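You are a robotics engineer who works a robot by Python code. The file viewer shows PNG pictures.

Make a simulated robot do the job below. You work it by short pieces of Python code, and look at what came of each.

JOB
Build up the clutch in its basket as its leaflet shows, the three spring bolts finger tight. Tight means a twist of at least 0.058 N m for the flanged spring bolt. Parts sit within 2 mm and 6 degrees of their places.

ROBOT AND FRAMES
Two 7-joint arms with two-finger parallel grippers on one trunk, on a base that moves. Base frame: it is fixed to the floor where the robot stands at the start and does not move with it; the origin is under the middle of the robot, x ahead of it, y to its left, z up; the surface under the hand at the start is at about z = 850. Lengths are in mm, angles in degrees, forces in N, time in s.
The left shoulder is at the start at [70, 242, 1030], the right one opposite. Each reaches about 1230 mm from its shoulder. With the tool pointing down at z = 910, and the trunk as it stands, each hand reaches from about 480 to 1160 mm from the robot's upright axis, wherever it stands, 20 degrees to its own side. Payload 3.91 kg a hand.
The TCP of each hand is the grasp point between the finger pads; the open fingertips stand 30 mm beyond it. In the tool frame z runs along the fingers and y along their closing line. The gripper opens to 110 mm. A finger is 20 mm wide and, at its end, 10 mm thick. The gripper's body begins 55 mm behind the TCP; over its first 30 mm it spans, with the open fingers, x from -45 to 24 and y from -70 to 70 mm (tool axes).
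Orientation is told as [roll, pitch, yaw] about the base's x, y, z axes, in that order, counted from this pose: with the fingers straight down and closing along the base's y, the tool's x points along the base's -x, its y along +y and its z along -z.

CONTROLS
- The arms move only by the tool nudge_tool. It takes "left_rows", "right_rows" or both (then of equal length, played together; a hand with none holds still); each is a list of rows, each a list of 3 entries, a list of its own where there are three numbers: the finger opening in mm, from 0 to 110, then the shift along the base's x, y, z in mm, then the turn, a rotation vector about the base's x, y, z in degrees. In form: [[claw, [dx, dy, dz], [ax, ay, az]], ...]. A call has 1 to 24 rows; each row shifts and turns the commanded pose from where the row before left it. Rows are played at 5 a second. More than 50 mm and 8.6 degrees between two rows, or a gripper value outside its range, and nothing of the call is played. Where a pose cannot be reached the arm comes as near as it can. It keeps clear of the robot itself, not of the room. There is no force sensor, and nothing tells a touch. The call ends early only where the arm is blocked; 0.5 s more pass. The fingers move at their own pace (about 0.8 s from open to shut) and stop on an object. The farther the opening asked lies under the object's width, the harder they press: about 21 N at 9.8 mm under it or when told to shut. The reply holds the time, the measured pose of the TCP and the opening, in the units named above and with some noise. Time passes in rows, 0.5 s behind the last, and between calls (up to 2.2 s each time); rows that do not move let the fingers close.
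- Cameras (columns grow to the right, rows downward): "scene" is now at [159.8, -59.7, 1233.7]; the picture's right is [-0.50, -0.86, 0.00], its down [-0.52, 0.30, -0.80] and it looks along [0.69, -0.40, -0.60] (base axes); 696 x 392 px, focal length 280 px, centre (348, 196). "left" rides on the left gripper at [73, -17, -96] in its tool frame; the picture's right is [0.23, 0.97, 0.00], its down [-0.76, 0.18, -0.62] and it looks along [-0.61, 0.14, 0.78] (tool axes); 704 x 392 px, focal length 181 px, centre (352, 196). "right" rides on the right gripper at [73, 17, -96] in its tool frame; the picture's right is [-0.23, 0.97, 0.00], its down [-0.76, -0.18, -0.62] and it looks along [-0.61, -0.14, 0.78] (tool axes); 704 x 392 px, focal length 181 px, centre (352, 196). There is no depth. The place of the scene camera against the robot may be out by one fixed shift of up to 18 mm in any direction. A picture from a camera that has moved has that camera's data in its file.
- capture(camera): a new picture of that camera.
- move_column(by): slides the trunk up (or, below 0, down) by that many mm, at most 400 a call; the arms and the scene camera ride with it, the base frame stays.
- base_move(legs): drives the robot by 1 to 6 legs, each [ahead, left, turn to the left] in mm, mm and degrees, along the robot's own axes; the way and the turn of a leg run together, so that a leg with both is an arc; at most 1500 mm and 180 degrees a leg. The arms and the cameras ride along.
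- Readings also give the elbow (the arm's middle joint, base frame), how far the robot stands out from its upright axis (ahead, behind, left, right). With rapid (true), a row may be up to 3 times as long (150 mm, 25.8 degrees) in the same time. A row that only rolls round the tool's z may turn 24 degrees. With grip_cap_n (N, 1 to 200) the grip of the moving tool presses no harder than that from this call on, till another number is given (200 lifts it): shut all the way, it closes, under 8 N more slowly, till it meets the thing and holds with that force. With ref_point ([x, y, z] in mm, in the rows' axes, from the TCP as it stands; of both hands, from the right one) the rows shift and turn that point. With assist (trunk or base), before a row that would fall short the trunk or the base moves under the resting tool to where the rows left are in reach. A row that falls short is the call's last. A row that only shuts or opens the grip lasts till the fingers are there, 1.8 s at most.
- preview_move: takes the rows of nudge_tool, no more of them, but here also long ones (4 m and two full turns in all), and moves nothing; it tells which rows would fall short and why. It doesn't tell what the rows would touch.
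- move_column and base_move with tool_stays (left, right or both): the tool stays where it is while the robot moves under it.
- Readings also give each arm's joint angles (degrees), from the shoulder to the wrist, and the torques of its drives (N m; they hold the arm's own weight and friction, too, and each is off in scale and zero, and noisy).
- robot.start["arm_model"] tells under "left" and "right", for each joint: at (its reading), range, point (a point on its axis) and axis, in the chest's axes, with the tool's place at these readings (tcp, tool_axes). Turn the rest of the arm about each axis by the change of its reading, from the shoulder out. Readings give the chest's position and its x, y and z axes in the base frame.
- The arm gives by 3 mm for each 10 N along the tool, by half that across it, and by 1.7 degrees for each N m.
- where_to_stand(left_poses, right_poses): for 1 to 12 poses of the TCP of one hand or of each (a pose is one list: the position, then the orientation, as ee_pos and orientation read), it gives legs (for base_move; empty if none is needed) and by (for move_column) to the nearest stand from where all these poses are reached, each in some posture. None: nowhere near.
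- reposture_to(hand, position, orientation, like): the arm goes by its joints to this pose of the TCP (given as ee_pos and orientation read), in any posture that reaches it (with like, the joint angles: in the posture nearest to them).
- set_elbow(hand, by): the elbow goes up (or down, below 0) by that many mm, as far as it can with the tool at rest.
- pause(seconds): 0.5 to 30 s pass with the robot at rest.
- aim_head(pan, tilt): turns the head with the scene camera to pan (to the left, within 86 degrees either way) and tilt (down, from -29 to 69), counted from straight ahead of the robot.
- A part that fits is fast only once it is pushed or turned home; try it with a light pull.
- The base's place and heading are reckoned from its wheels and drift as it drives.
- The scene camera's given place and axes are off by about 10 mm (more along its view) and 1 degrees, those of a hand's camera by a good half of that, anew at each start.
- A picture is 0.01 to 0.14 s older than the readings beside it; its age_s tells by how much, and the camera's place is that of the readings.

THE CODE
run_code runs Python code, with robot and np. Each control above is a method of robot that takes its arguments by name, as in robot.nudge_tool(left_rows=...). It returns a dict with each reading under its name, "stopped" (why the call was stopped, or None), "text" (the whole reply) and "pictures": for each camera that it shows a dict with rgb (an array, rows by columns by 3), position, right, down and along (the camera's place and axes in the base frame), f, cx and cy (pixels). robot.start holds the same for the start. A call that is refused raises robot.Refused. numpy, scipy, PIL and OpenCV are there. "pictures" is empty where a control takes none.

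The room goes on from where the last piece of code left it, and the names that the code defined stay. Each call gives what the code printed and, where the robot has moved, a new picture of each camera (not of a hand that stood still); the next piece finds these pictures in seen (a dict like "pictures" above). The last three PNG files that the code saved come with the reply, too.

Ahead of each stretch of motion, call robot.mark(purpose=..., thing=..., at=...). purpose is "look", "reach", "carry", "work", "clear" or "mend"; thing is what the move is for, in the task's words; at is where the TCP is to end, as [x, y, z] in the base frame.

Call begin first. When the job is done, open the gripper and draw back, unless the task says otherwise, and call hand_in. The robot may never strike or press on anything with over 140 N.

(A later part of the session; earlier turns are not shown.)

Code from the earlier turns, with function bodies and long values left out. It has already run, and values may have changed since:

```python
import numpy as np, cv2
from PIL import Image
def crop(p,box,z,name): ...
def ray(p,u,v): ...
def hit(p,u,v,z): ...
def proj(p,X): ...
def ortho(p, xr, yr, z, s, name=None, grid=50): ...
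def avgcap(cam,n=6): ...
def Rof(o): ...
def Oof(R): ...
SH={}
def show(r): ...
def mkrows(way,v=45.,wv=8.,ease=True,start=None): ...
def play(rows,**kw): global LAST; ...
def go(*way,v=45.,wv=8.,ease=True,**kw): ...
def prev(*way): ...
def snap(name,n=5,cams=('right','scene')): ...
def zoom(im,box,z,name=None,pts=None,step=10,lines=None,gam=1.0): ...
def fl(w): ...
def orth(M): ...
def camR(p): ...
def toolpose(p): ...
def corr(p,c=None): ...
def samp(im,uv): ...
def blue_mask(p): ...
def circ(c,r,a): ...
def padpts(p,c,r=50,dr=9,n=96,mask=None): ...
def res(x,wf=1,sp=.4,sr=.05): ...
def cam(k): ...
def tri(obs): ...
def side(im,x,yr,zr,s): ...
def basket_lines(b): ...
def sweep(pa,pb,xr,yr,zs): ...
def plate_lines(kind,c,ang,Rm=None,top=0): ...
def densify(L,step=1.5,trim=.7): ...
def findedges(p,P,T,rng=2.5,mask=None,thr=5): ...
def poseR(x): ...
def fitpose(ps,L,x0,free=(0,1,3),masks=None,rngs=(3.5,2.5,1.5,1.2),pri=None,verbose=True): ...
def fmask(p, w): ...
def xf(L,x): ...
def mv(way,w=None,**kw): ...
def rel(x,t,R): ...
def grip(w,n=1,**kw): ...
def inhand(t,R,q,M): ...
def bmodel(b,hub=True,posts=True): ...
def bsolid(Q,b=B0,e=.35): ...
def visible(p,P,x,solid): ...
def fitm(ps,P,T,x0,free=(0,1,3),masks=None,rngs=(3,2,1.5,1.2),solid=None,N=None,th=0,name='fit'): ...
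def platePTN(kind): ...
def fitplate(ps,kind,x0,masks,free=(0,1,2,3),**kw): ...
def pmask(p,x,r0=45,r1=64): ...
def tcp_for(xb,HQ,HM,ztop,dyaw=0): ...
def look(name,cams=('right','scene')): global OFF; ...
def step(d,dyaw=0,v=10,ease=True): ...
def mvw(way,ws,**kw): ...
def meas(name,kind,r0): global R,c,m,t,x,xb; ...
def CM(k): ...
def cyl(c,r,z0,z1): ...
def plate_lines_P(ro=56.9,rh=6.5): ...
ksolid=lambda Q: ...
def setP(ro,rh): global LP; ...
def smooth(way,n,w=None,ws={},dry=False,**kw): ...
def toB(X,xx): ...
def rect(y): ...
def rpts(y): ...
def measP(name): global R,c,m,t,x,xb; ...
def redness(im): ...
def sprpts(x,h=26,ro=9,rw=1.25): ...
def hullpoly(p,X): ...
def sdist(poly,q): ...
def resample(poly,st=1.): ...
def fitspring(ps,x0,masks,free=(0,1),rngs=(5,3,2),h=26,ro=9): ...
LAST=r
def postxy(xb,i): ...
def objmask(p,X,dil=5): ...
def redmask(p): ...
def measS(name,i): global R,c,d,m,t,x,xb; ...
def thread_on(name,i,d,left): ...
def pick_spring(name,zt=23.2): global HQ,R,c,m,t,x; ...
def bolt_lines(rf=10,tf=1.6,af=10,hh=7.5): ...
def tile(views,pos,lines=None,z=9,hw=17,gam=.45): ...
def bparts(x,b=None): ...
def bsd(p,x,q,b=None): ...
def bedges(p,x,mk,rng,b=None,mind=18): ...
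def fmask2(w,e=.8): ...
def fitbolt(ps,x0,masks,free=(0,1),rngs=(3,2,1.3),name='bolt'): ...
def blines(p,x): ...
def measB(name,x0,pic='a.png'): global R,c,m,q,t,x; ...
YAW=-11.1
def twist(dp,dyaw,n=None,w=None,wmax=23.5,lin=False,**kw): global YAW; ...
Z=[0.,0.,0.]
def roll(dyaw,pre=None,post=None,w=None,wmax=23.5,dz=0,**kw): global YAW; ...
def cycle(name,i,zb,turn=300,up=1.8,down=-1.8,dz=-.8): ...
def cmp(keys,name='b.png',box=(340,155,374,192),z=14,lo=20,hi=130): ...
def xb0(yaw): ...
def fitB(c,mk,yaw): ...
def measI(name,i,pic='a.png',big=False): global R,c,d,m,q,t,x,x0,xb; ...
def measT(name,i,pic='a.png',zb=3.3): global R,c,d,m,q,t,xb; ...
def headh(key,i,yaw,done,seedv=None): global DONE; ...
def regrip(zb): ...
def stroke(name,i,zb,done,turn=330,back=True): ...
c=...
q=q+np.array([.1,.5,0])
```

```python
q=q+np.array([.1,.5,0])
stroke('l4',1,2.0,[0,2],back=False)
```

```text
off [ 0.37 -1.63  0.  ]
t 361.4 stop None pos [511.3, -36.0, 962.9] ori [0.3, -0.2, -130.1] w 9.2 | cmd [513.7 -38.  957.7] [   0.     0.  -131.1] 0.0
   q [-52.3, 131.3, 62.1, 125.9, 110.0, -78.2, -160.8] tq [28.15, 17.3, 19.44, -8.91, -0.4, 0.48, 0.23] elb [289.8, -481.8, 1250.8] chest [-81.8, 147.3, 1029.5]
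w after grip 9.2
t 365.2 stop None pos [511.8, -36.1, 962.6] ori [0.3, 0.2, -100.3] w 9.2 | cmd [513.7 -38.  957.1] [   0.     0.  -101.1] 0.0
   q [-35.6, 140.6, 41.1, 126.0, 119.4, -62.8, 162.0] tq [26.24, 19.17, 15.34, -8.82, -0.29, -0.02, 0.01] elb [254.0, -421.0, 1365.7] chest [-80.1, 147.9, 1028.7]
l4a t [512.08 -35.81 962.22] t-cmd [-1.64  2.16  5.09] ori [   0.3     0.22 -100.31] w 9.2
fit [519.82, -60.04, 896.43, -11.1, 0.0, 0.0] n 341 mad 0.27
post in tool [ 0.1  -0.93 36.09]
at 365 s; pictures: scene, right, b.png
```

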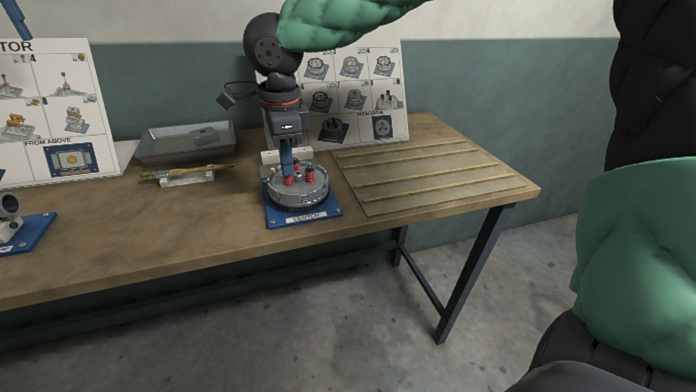

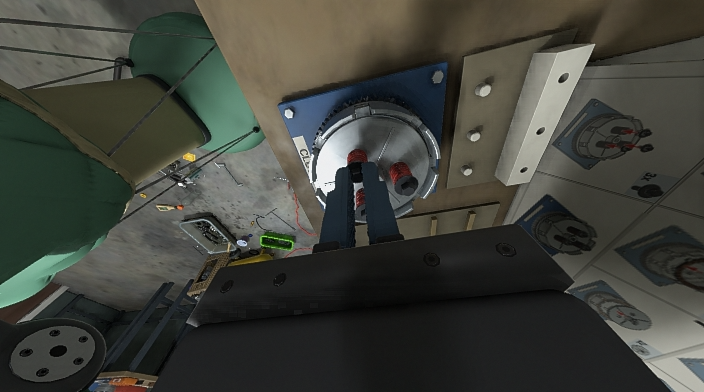

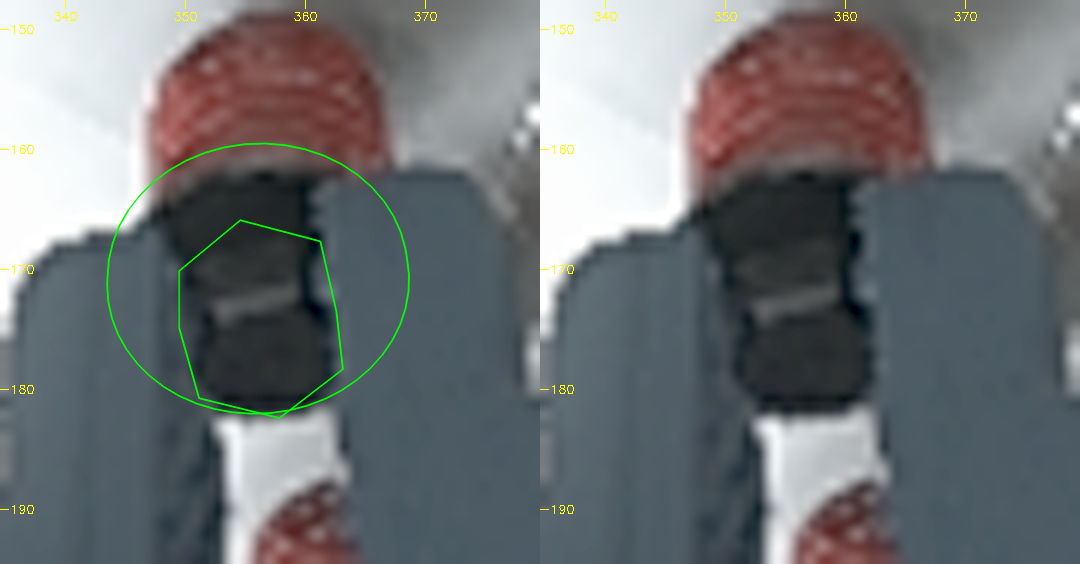

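```python
roll(330,pre=[[19.,[0,0,1.5],Z],[19.,[0,0,1.5],Z]],w=19)
measT('l4b',1,'a.png',zb=1.2); headh('l4b',1,YAW,[0,2])
```

```text
t 369.3 stop None pos [513.5, -34.3, 966.1] ori [0.1, -0.3, -129.8] w 19.2 | cmd [513.7 -38.  960.1] [   0.     0.  -131.1] 19.0
   q [-53.7, 130.7, 64.2, 125.5, 110.1, -79.7, -161.0] tq [27.65, 16.83, 19.07, -6.83, -0.25, 0.37, 0.2] elb [291.6, -480.7, 1240.6] chest [-79.9, 147.7, 1028.4]
l4b t [513.15 -35.35 966.37] t-cmd [-0.57  2.61  6.25] ori [ 6.0000e-02 -2.8000e-01 -1.2992e+02] w 19.2
fit [520.14, -59.54, 895.37, -11.1, 0.0, 0.0] n 323 mad 0.22
post in tool [-0.4 -1.4 41.3]
l4b edge v 170.26 head top 10.80 flange top 2.90 post in tool [-0.4 -1.4 41.3] w 19.2
at 369 s; pictures: scene, right, a.png
```

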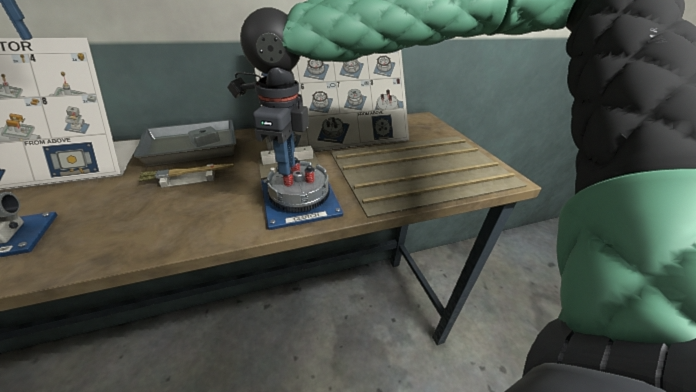

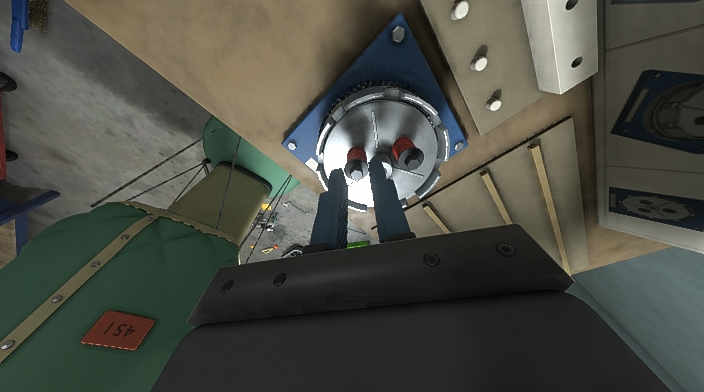

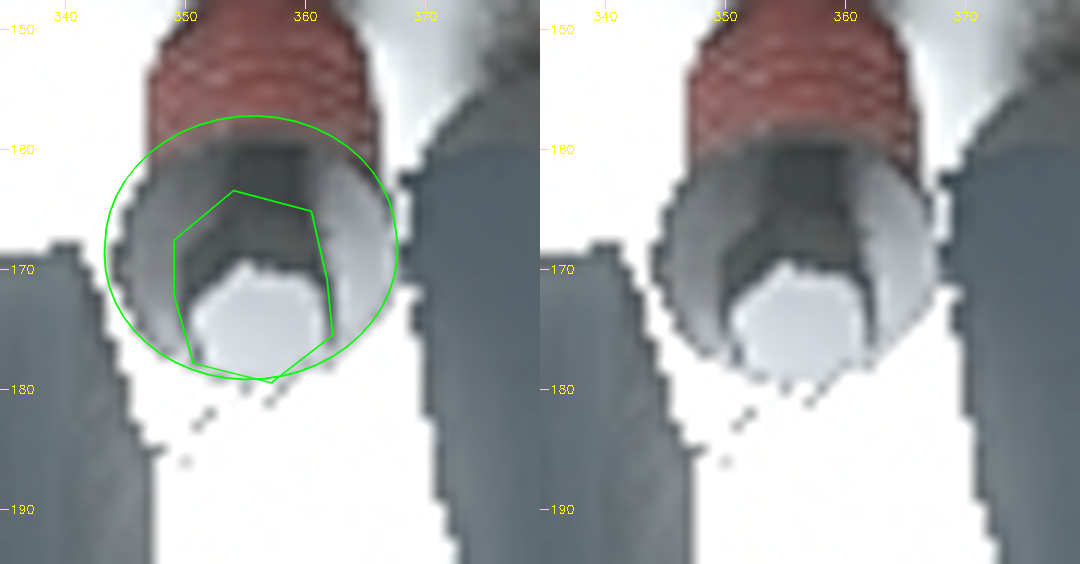

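```python
play([[19.,[0,0,-3.2],Z],[12.,[0,0,-1.7],Z],[0.,Z,Z],[0.,Z,Z],[0.,Z,Z]])
measT('l5_0',1,'a.png',zb=1.2)
assert 8.6<LAST['right_width']<10.9
roll(-210,wmax=18); measT('l5_1',1,'a.png',zb=1.0)
roll(-30,wmax=12); measT('l5_2',1,'a.png',zb=1.0); print(YAW)
cmp(['l5_0','l5_1','l5_2'],'c.png',lo=0,hi=110)
```

```text
t 370.7 stop None pos [513.3, -35.9, 961.0] ori [0.3, -0.3, -130.4] w 10.5 | cmd [513.7 -38.  955.2] [   0.     0.  -131.1] 0.0
   q [-53.9, 130.9, 63.8, 125.8, 109.4, -79.2, -160.1] tq [27.55, 17.54, 18.29, -9.15, -0.78, 0.26, 0.14] elb [293.9, -483.0, 1239.2] chest [-80.0, 147.5, 1028.5]
l5_0 t [512.65 -35.07 960.29] t-cmd [-1.07  2.89  5.06] ori [ 7.000e-02 -2.300e-01 -1.305e+02] w 10.5
fit [519.9, -59.7, 895.3, -11.1, 0.0, 0.0] n 319 mad 0.2
post in tool [-0.65 -0.92 35.29]
t 373.8 stop None pos [512.0, -35.8, 960.7] ori [0.6, 0.1, 19.6] w 10.5 | cmd [513.7 -38.  955.2] [ 0.   0.  18.9] 0.0
   q [-41.4, 136.3, 48.1, 125.9, 115.9, -68.1, 44.9] tq [27.37, 19.36, 16.88, -9.35, -0.96, -0.53, 0.29] elb [269.3, -445.0, 1323.6] chest [-82.1, 147.4, 1031.0]
l5_1 t [511.26 -35.97 960.28] t-cmd [-2.46  2.    5.06] ori [ 0.57  0.21 19.53] w 10.5
fit [521.14, -59.97, 895.4, -11.1, 0.0, 0.0] n 374 mad 0.22
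post in tool [-1.71 -0.28 35.18]
t 375.0 stop None pos [512.1, -35.2, 960.5] ori [0.2, -0.1, -10.5] w 9.3 | cmd [513.7 -38.  955.2] [  0.    0.  -11.1] 0.0
   q [-40.5, 137.2, 46.9, 126.0, 115.9, -67.2, 74.9] tq [26.1, 17.3, 15.55, -8.49, 0.02, 0.32, 0.02] elb [268.1, -441.8, 1330.1] chest [-81.5, 147.5, 1031.9]
l5_2 t [512.1  -35.28 959.73] t-cmd [-1.62  2.69  4.51] ori [  0.04  -0.06 -10.49] w 9.3
fit [521.4, -60.51, 895.29, -11.1, 0.0, 0.0] n 377 mad 0.2
post in tool [-0.94 -0.49 34.74]
-11.099999999999994
at 375 s; pictures: scene, right, a.png, c.png
```

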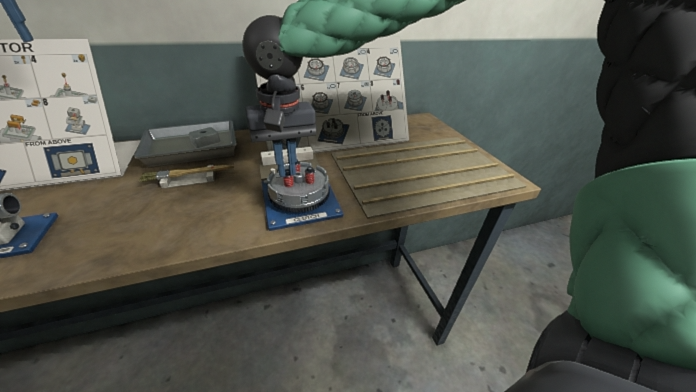

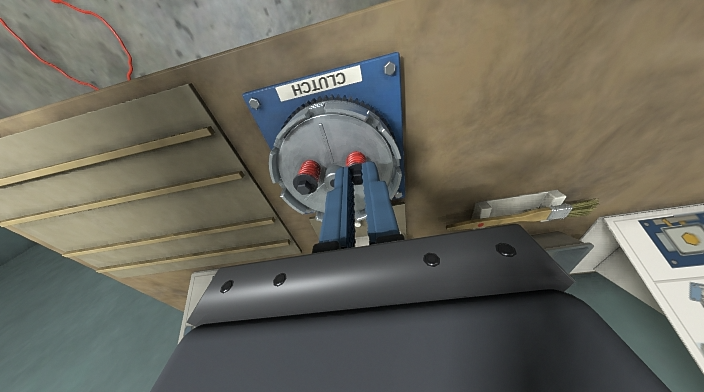

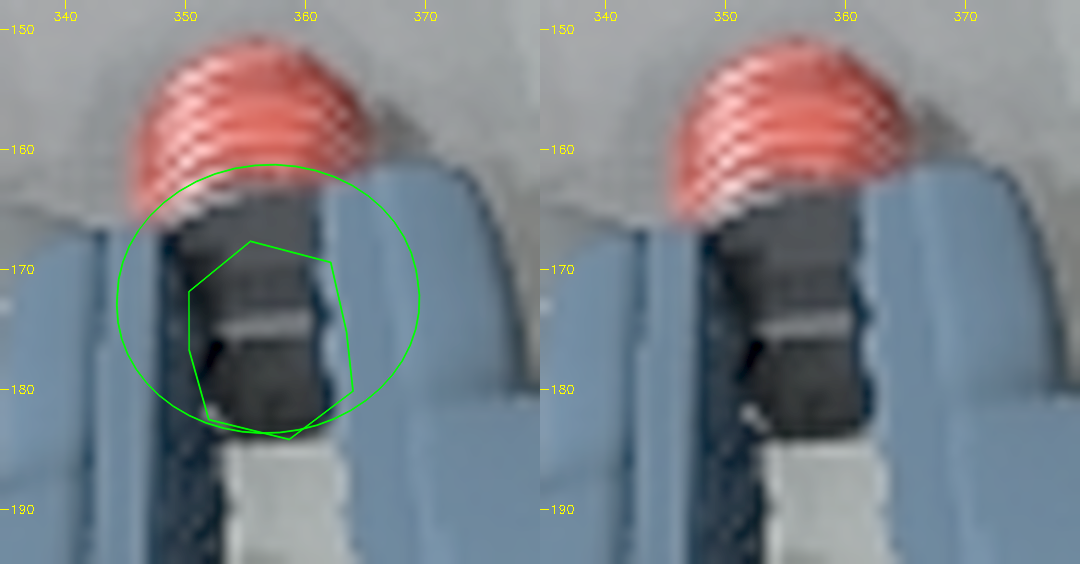

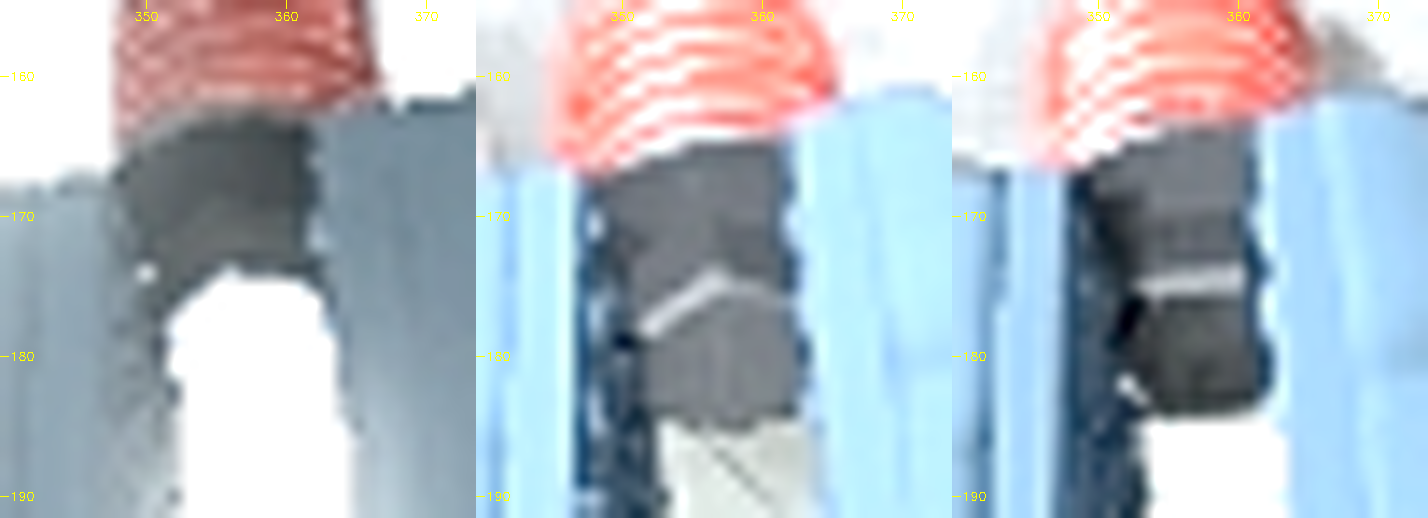

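```python
roll(-32,wmax=12); measT('l5_3',1,'a.png',zb=1.0); print(YAW)
cmp(['l5_1','l5_2','l5_3'],'c.png',lo=0,hi=110)
```

```text
t 376.2 stop None pos [513.2, -35.3, 959.4] ori [0.3, -0.1, -42.1] w 10.3 | cmd [513.7 -38.  955.2] [  0.    0.  -43.1] 0.0
   q [-39.4, 137.7, 45.8, 126.0, 116.5, -66.3, 106.2] tq [26.71, 18.63, 16.59, -9.48, 0.03, -0.14, -0.21] elb [265.6, -441.5, 1336.3] chest [-81.8, 147.6, 1029.1]
l5_3 t [513.1  -35.76 959.57] t-cmd [-0.62  2.21  4.35] ori [  0.45  -0.13 -42.32] w 10.3
fit [521.41, -60.89, 894.95, -11.1, 0.0, 0.0] n 358 mad 0.18
post in tool [-0.2  -0.75 34.92]
-43.099999999999994
at 376 s; pictures: scene, right, a.png, c.png
```

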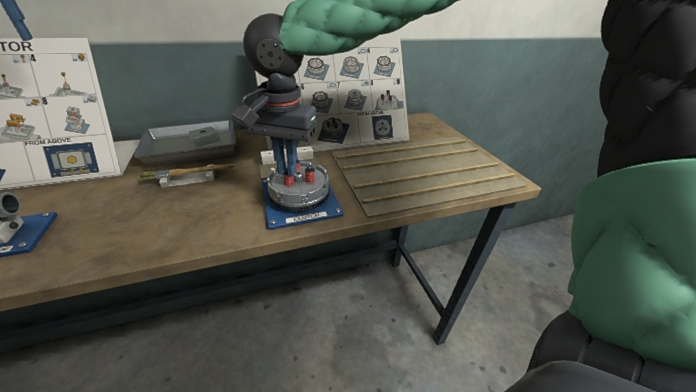

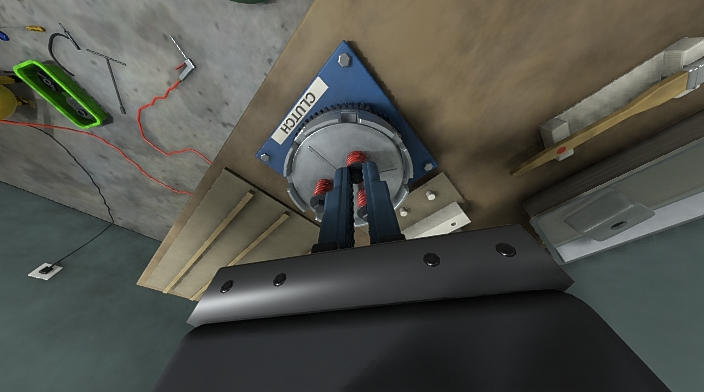

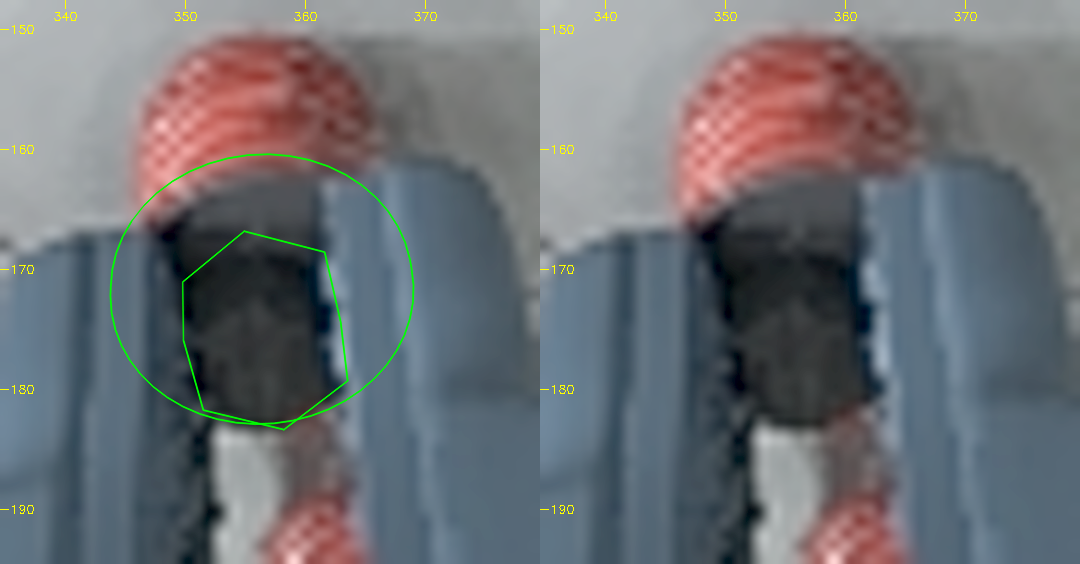

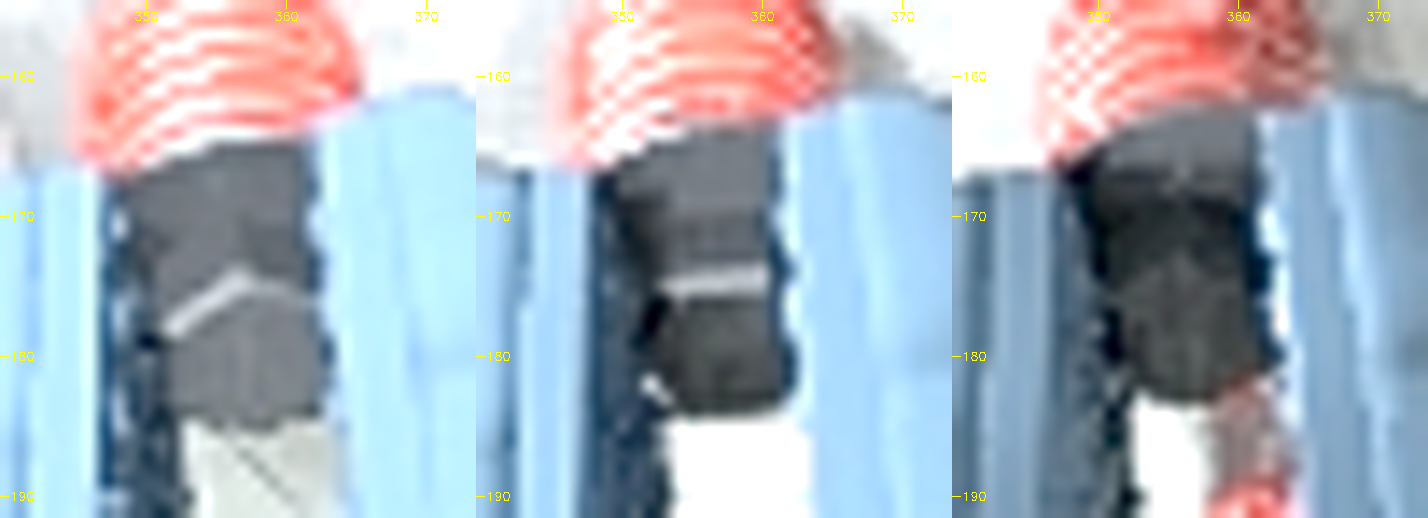

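```python
DONE=[1,2]
robot.mark(purpose='clear',thing='flanged spring bolt',at=[513,-36,974])
play([[19.,Z,Z],[19.,[0,0,4.],Z],[19.,[0,0,10.],Z]])
robot.mark(purpose='reach',thing='flanged spring bolt',at=[546.8,-64.6,961])
twist([33.6,-28.8,0.],92,n=6,rapid=True)
measT('v0',0,'a.png',zb=1.2); print(YAW)
zoom(c,(250,40,480,240),4,'b.png')
```

```text
t 377.6 stop None pos [512.6, -35.7, 974.6] ori [0.3, -0.1, -42.2] w 19.3 | cmd [513.7 -38.  969.2] [  0.    0.  -43.1] 19.0
   q [-38.9, 137.3, 46.9, 125.6, 117.5, -67.8, 105.9] tq [26.86, 20.9, 16.87, -9.46, -0.16, 0.41, 0.16] elb [258.3, -440.4, 1339.0] chest [-80.0, 148.1, 1031.4]
t 379.6 stop None pos [546.8, -64.3, 972.6] ori [0.6, -0.1, 49.5] w 19.3 | cmd [547.3 -66.8 969.2] [ 0.   0.  48.9] 19.0
   q [-49.2, 130.8, 57.7, 121.4, 112.2, -77.4, 12.8] tq [28.15, 20.94, 19.05, -7.89, 0.04, 0.31, 0.13] elb [276.2, -485.1, 1261.2] chest [-80.7, 147.6, 1029.6]
    right joints allow a turn about the tool's z of: [170.0, -180.0]
v0 t [546.97 -64.37 972.59] t-cmd [-0.35  2.39  3.37] ori [3.000e-01 2.000e-02 4.948e+01] w 19.3
fit [522.46, -59.14, 895.44, -11.1, 0.0, 0.0] n 400 mad 0.22
post in tool [-0.85 -0.87 47.45]
48.900000000000006
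at 380 s; pictures: scene, right, a.png, b.png
```

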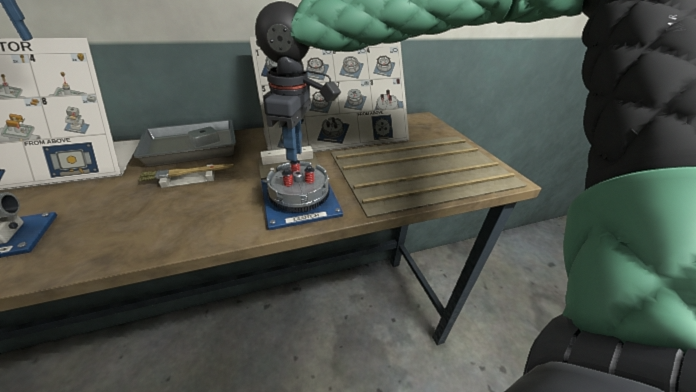

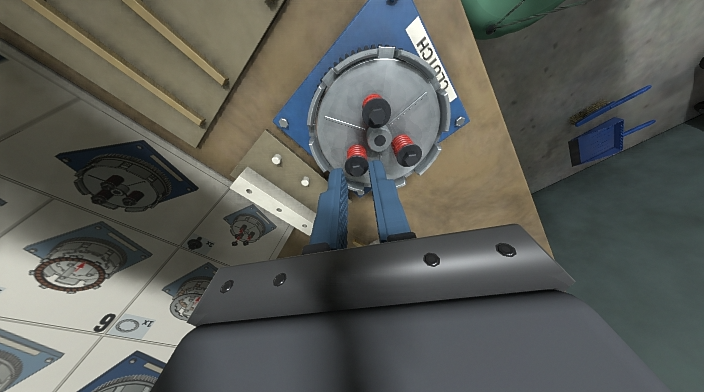

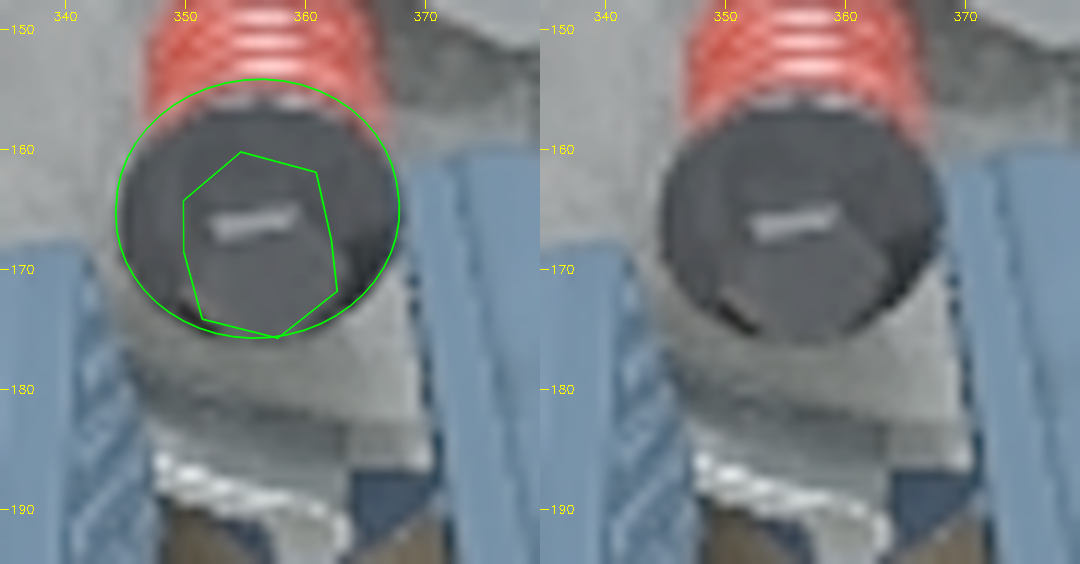

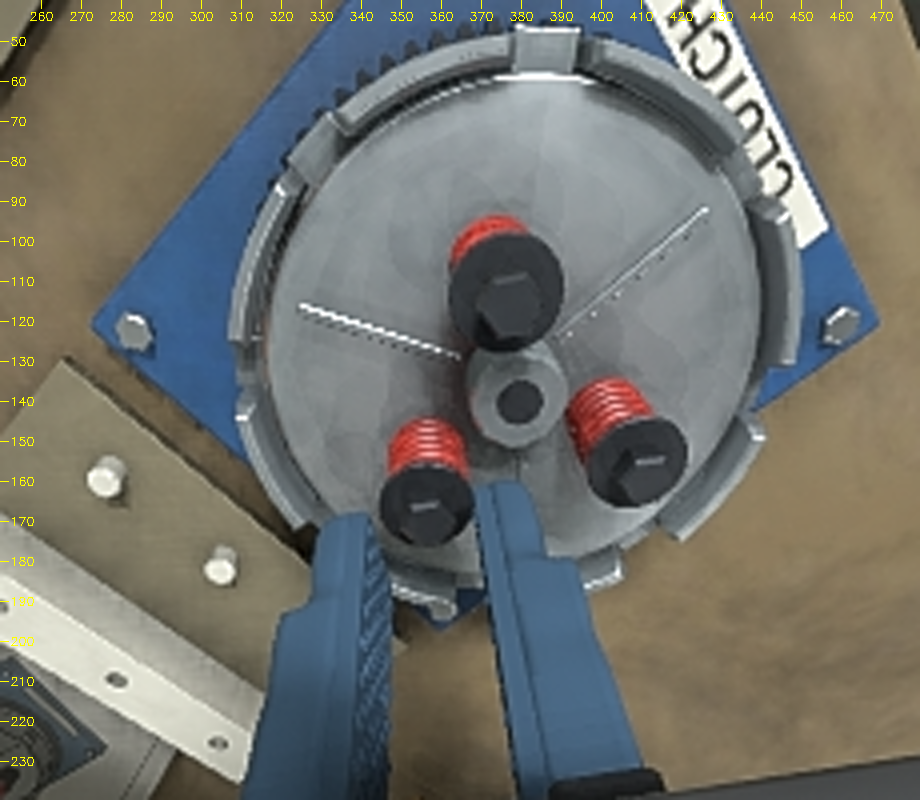

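```python
play([[19.,[0,0,-4.5],Z],[19.,[0,0,-4.5],Z],[17.,[0,0,-2.6],Z]])
measT('v1',0,'a.png',zb=1.2)
assert abs(q[1]+.5)<2 and abs(q[0]+.6)<2 and 34.3<q[2]<37.6
robot.mark(purpose='work',thing='flanged spring bolt',at=[546.8,-64.6,961])
grip(0,4); measT('v2',0,'a.png',zb=1.2)
roll(-33,wmax=12); measT('v3',0,'a.png',zb=1.2); print(YAW)
cmp(['v1','v2','v3'],'c.png',lo=0,hi=110)
```

```text
t 380.8 stop None pos [547.4, -64.2, 961.6] ori [0.1, -0.2, 49.6] w 17.1 | cmd [547.3 -66.8 957.6] [ 0.   0.  48.9] 17.0
   q [-49.7, 130.9, 57.0, 121.8, 111.0, -76.4, 13.2] tq [28.24, 19.81, 19.55, -7.34, -0.12, 0.31, 0.26] elb [281.1, -482.7, 1259.5] chest [-80.8, 147.6, 1029.6]
v1 t [547.16 -64.29 961.64] t-cmd [-0.16  2.47  4.02] ori [-0.11 -0.12 49.6 ] w 17.1
fit [522.21, -59.1, 895.68, -11.1, 0.0, 0.0] n 405 mad 0.22
post in tool [-0.43 -0.24 36.26]
t 382.0 stop None pos [547.2, -64.0, 961.7] ori [0.2, -0.3, 49.6] w 9.2 | cmd [547.3 -66.8 957.6] [ 0.   0.  48.9] 0.0
   q [-49.7, 130.9, 57.0, 121.8, 111.2, -76.4, 13.2] tq [29.0, 19.73, 20.1, -8.45, -0.68, 0.57, 0.21] elb [281.1, -482.7, 1259.5] chest [-80.9, 147.7, 1029.6]
v2 t [546.99 -64.1  961.71] t-cmd [-0.33  2.66  4.09] ori [ 0.05 -0.11 49.54] w 9.2
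fit [522.19, -59.11, 895.69, -11.1, 0.0, 0.0] n 394 mad 0.21
post in tool [-0.38 -0.58 36.33]
t 383.2 stop None pos [546.3, -62.8, 962.0] ori [0.2, -0.2, 16.8] w 10.0 | cmd [547.3 -66.8 957.6] [ 0.   0.  15.9] 0.0
   q [-46.3, 132.3, 52.9, 121.9, 112.7, -73.8, 44.9] tq [29.26, 22.1, 20.32, -7.75, 0.51, 0.46, 0.04] elb [275.3, -475.1, 1283.4] chest [-80.4, 147.5, 1029.4]
v3 t [546.69 -64.01 961.53] t-cmd [-0.63  2.76  3.91] ori [ 0.25 -0.18 16.77] w 10.0
fit [522.31, -58.88, 895.22, -11.1, 0.0, 0.0] n 396 mad 0.23
post in tool [-1.01 -0.38 36.61]
15.900000000000006
at 383 s; pictures: scene, right, a.png, c.png
```

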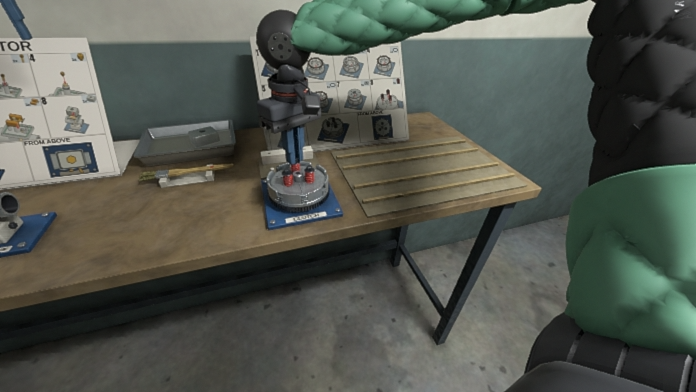

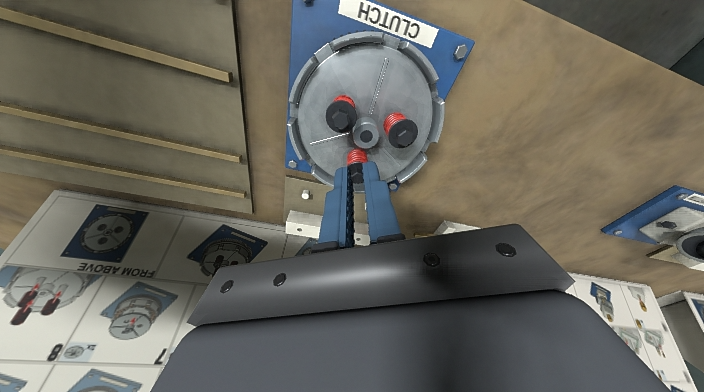

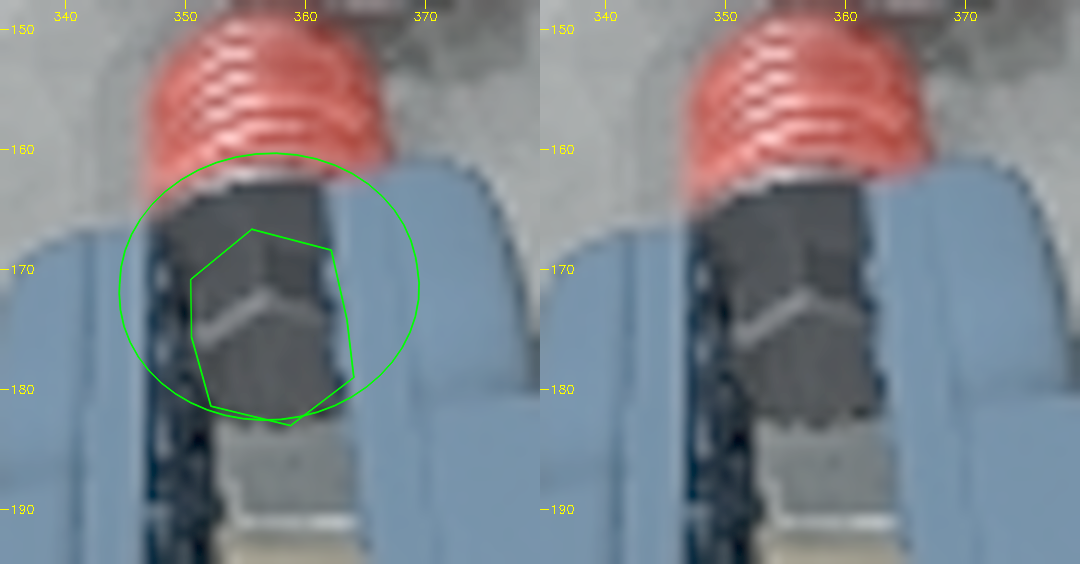

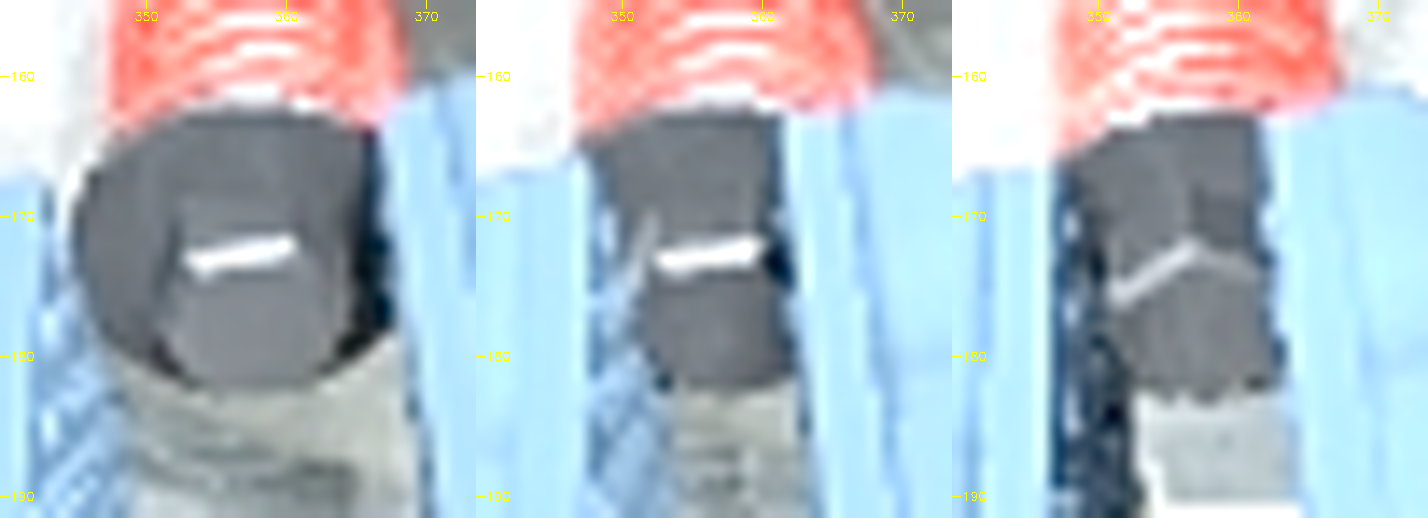

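```python
DONE=[0,1,2]
robot.mark(purpose='clear',thing='clutch',at=[546,-64,1090])
play([[20.,Z,Z],[20.,[0,0,4.],Z],[22.,[0,0,11.],Z],[34.,[0,0,14.],Z],[50.,[0,0,8.],Z]])
c,t,R,m=look('fin0'); xb=fitB(c,m|redmask(c),YAW)
L=[]
for i in range(3):
    xi=np.r_[postxy(xb,i)+[0,0,1.5],15,0,0]; L+=blines(c,xi)
zoom(c,(270,20,460,200),6,'a.png',gam=.8); zoom(c,(300,65,430,165),9,'b.png',lines=L,gam=.7)
zoom(SH['fin0']['scene'],(250,135,350,235),9,'c.png')
```

```text
t 384.8 stop None pos [547.3, -65.5, 999.8] ori [0.5, -0.1, 16.9] w 49.5 | cmd [547.3 -66.8 994.6] [ 0.   0.  15.9] 50.0
   q [-44.4, 132.1, 54.6, 120.6, 115.5, -76.6, 43.6] tq [27.84, 21.55, 19.26, -9.05, -0.14, 0.26, 0.13] elb [265.9, -475.0, 1292.8] chest [-81.1, 148.4, 1030.4]
fin0 t [547.17 -65.2  999.73] t-cmd [-0.15  1.56  5.11] ori [ 0.34 -0.13 16.7 ] w 49.5
fit [522.08, -59.55, 895.85, -11.1, 0.0, 0.0] n 463 mad 0.22
at 385 s; pictures: scene, right, a.png, b.png, c.png
```

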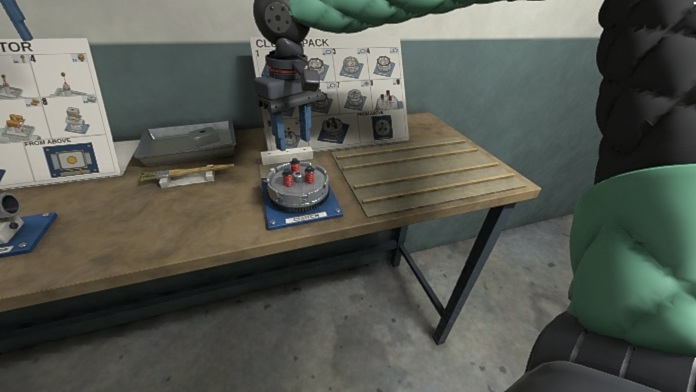

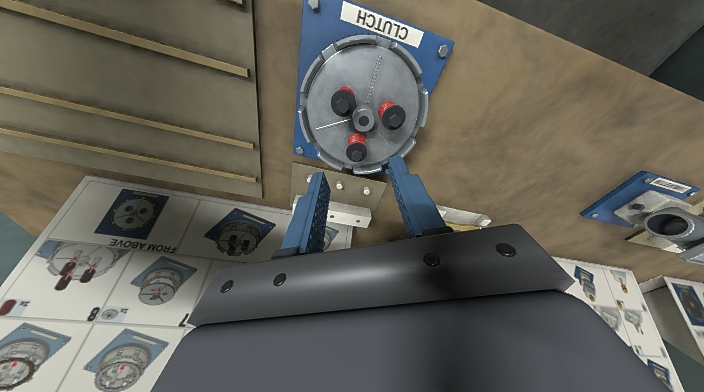

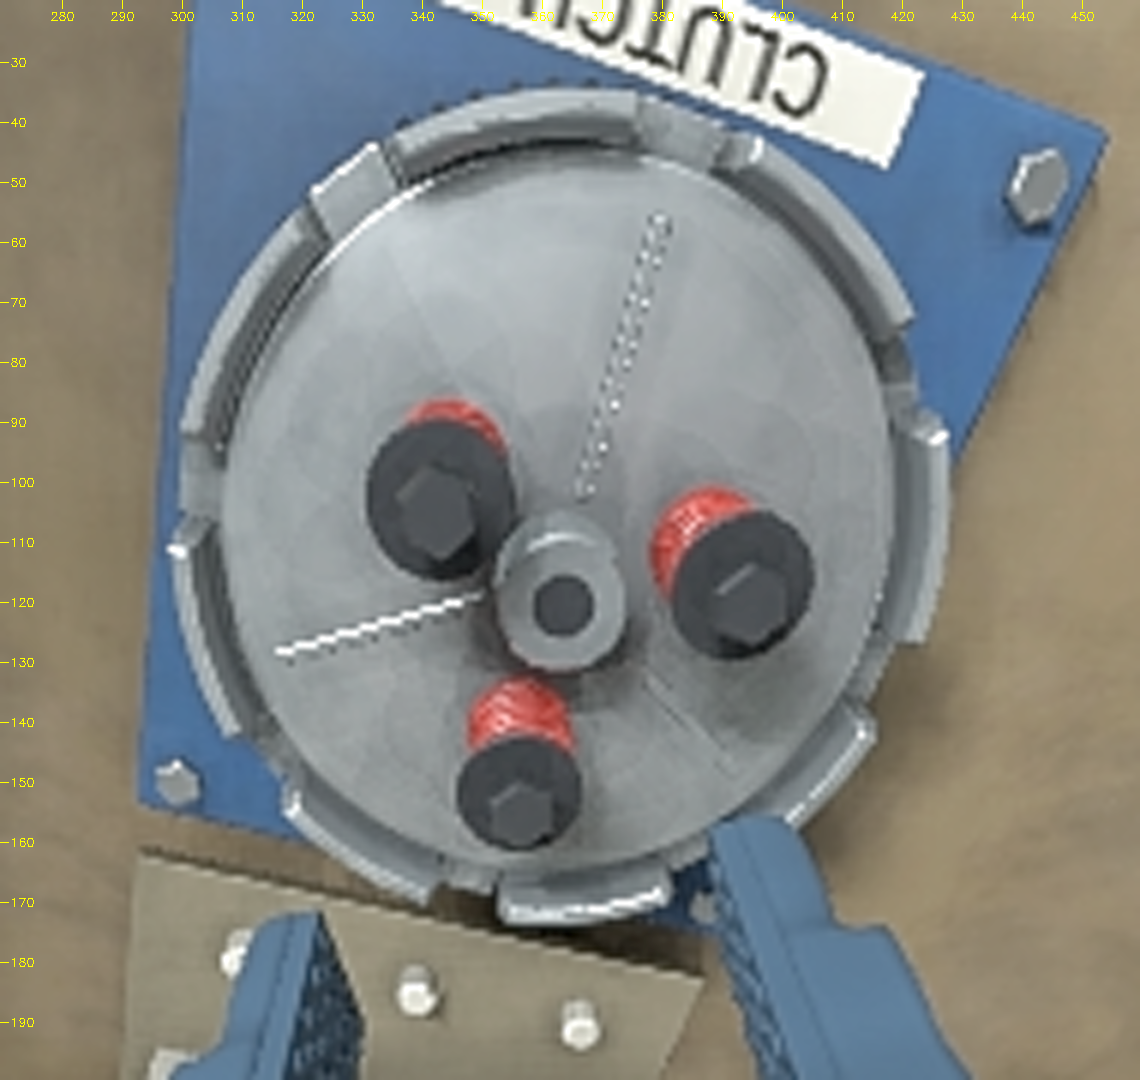

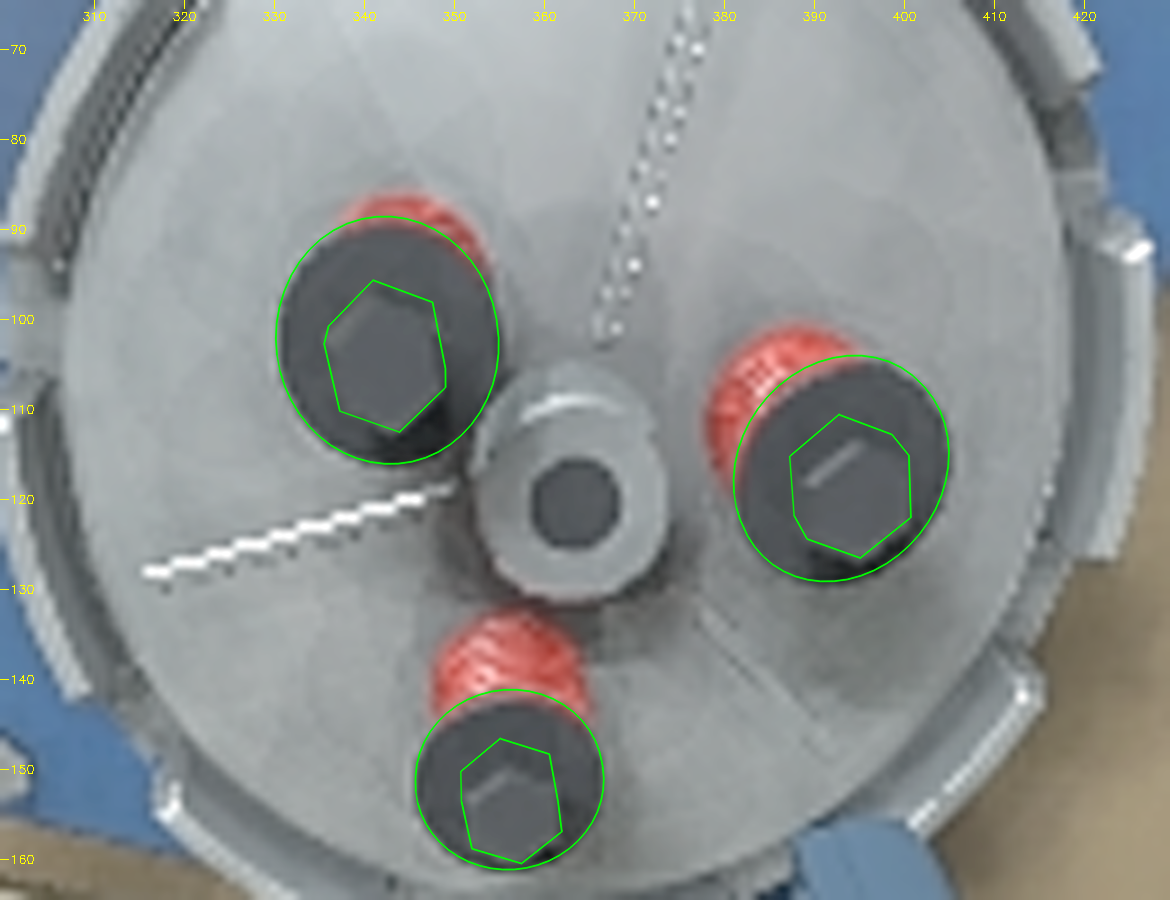

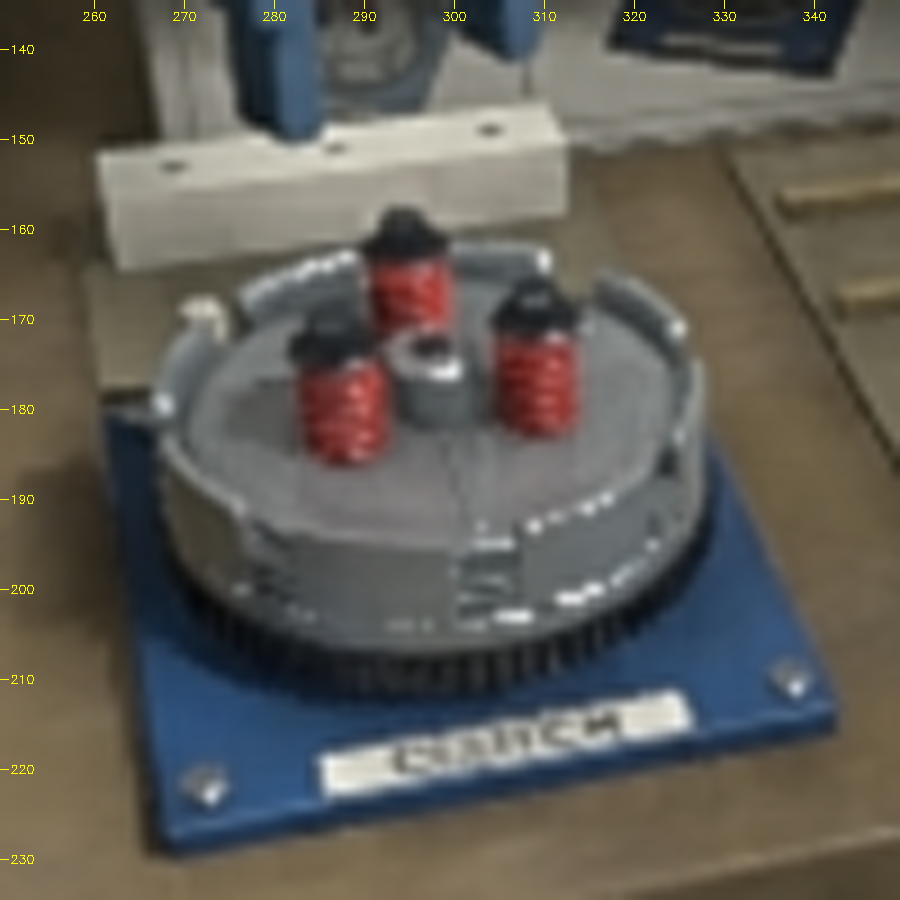

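```python
rows=[[w_,[0.,0.,dz_],Z] for w_,dz_ in((70.,10.),(90.,24.),(110.,30.),(110.,22.),(110.,8.))]
pr=robot.preview_move(right_rows=rows)['text']; print(pr)
if 'every row' in pr: play(rows)
S=snap('fin1')
zoom(S['scene'],(240,30,420,235),5,'a.png')
Image.fromarray(np.vstack([robot.start['pictures']['scene']['rgb'],S['scene']['rgb']])).save('b.png')
```

```text
every row is in reach
t 386.2 stop None pos [546.3, -65.0, 1092.9] ori [0.6, 0.0, 16.9] w 109.6 | cmd [ 547.3  -66.8 1088.6] [ 0.   0.  15.9] 110.0
   q [-39.5, 132.6, 58.4, 116.2, 122.3, -83.8, 41.0] tq [26.22, 24.05, 18.4, -10.38, 0.02, 0.3, 0.09] elb [243.5, -473.9, 1316.5] chest [-81.2, 148.4, 1029.9]
at 386 s; pictures: scene, right, a.png, b.png
```

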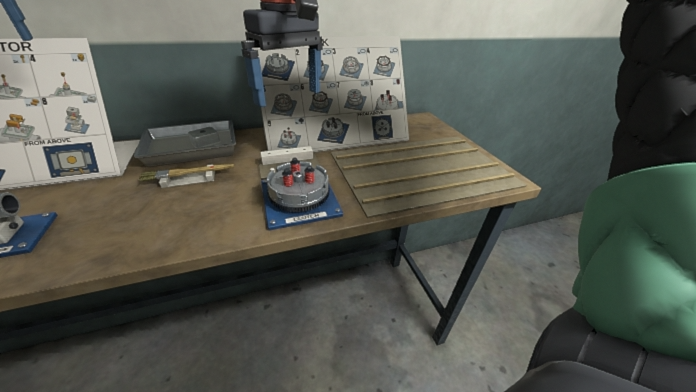

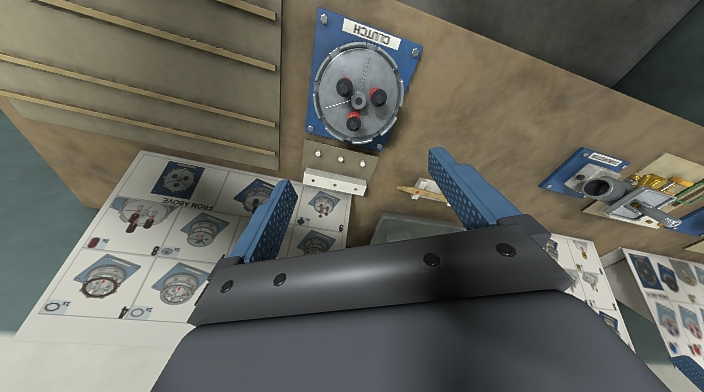

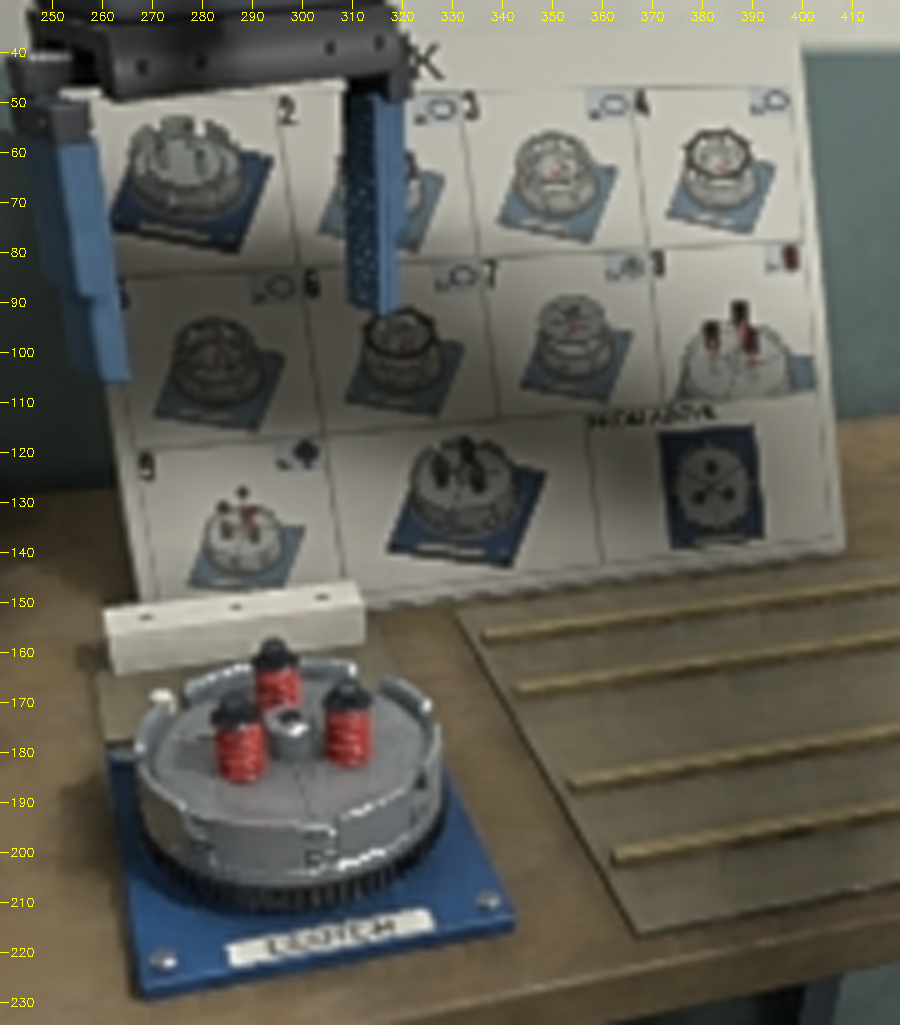

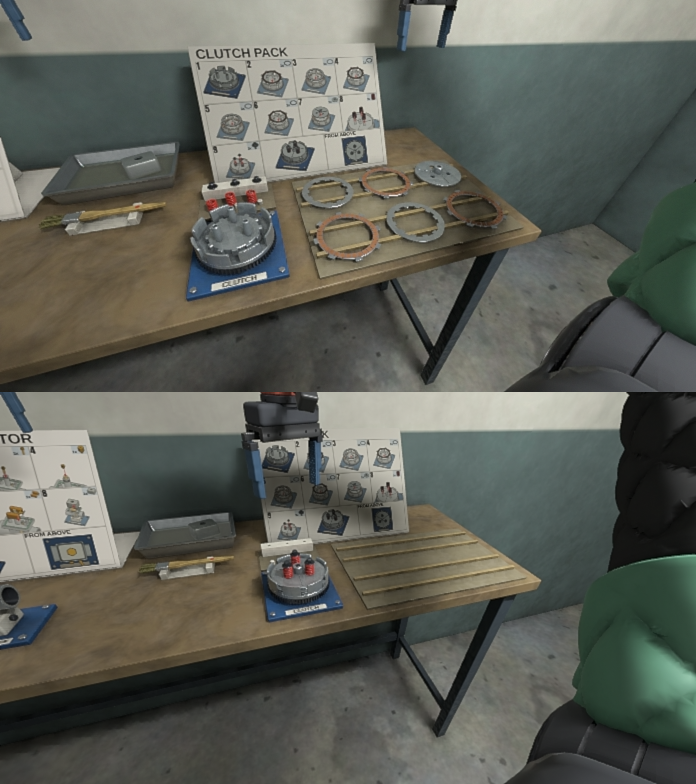

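Request:
hand_in()

```text
Handed in.
```

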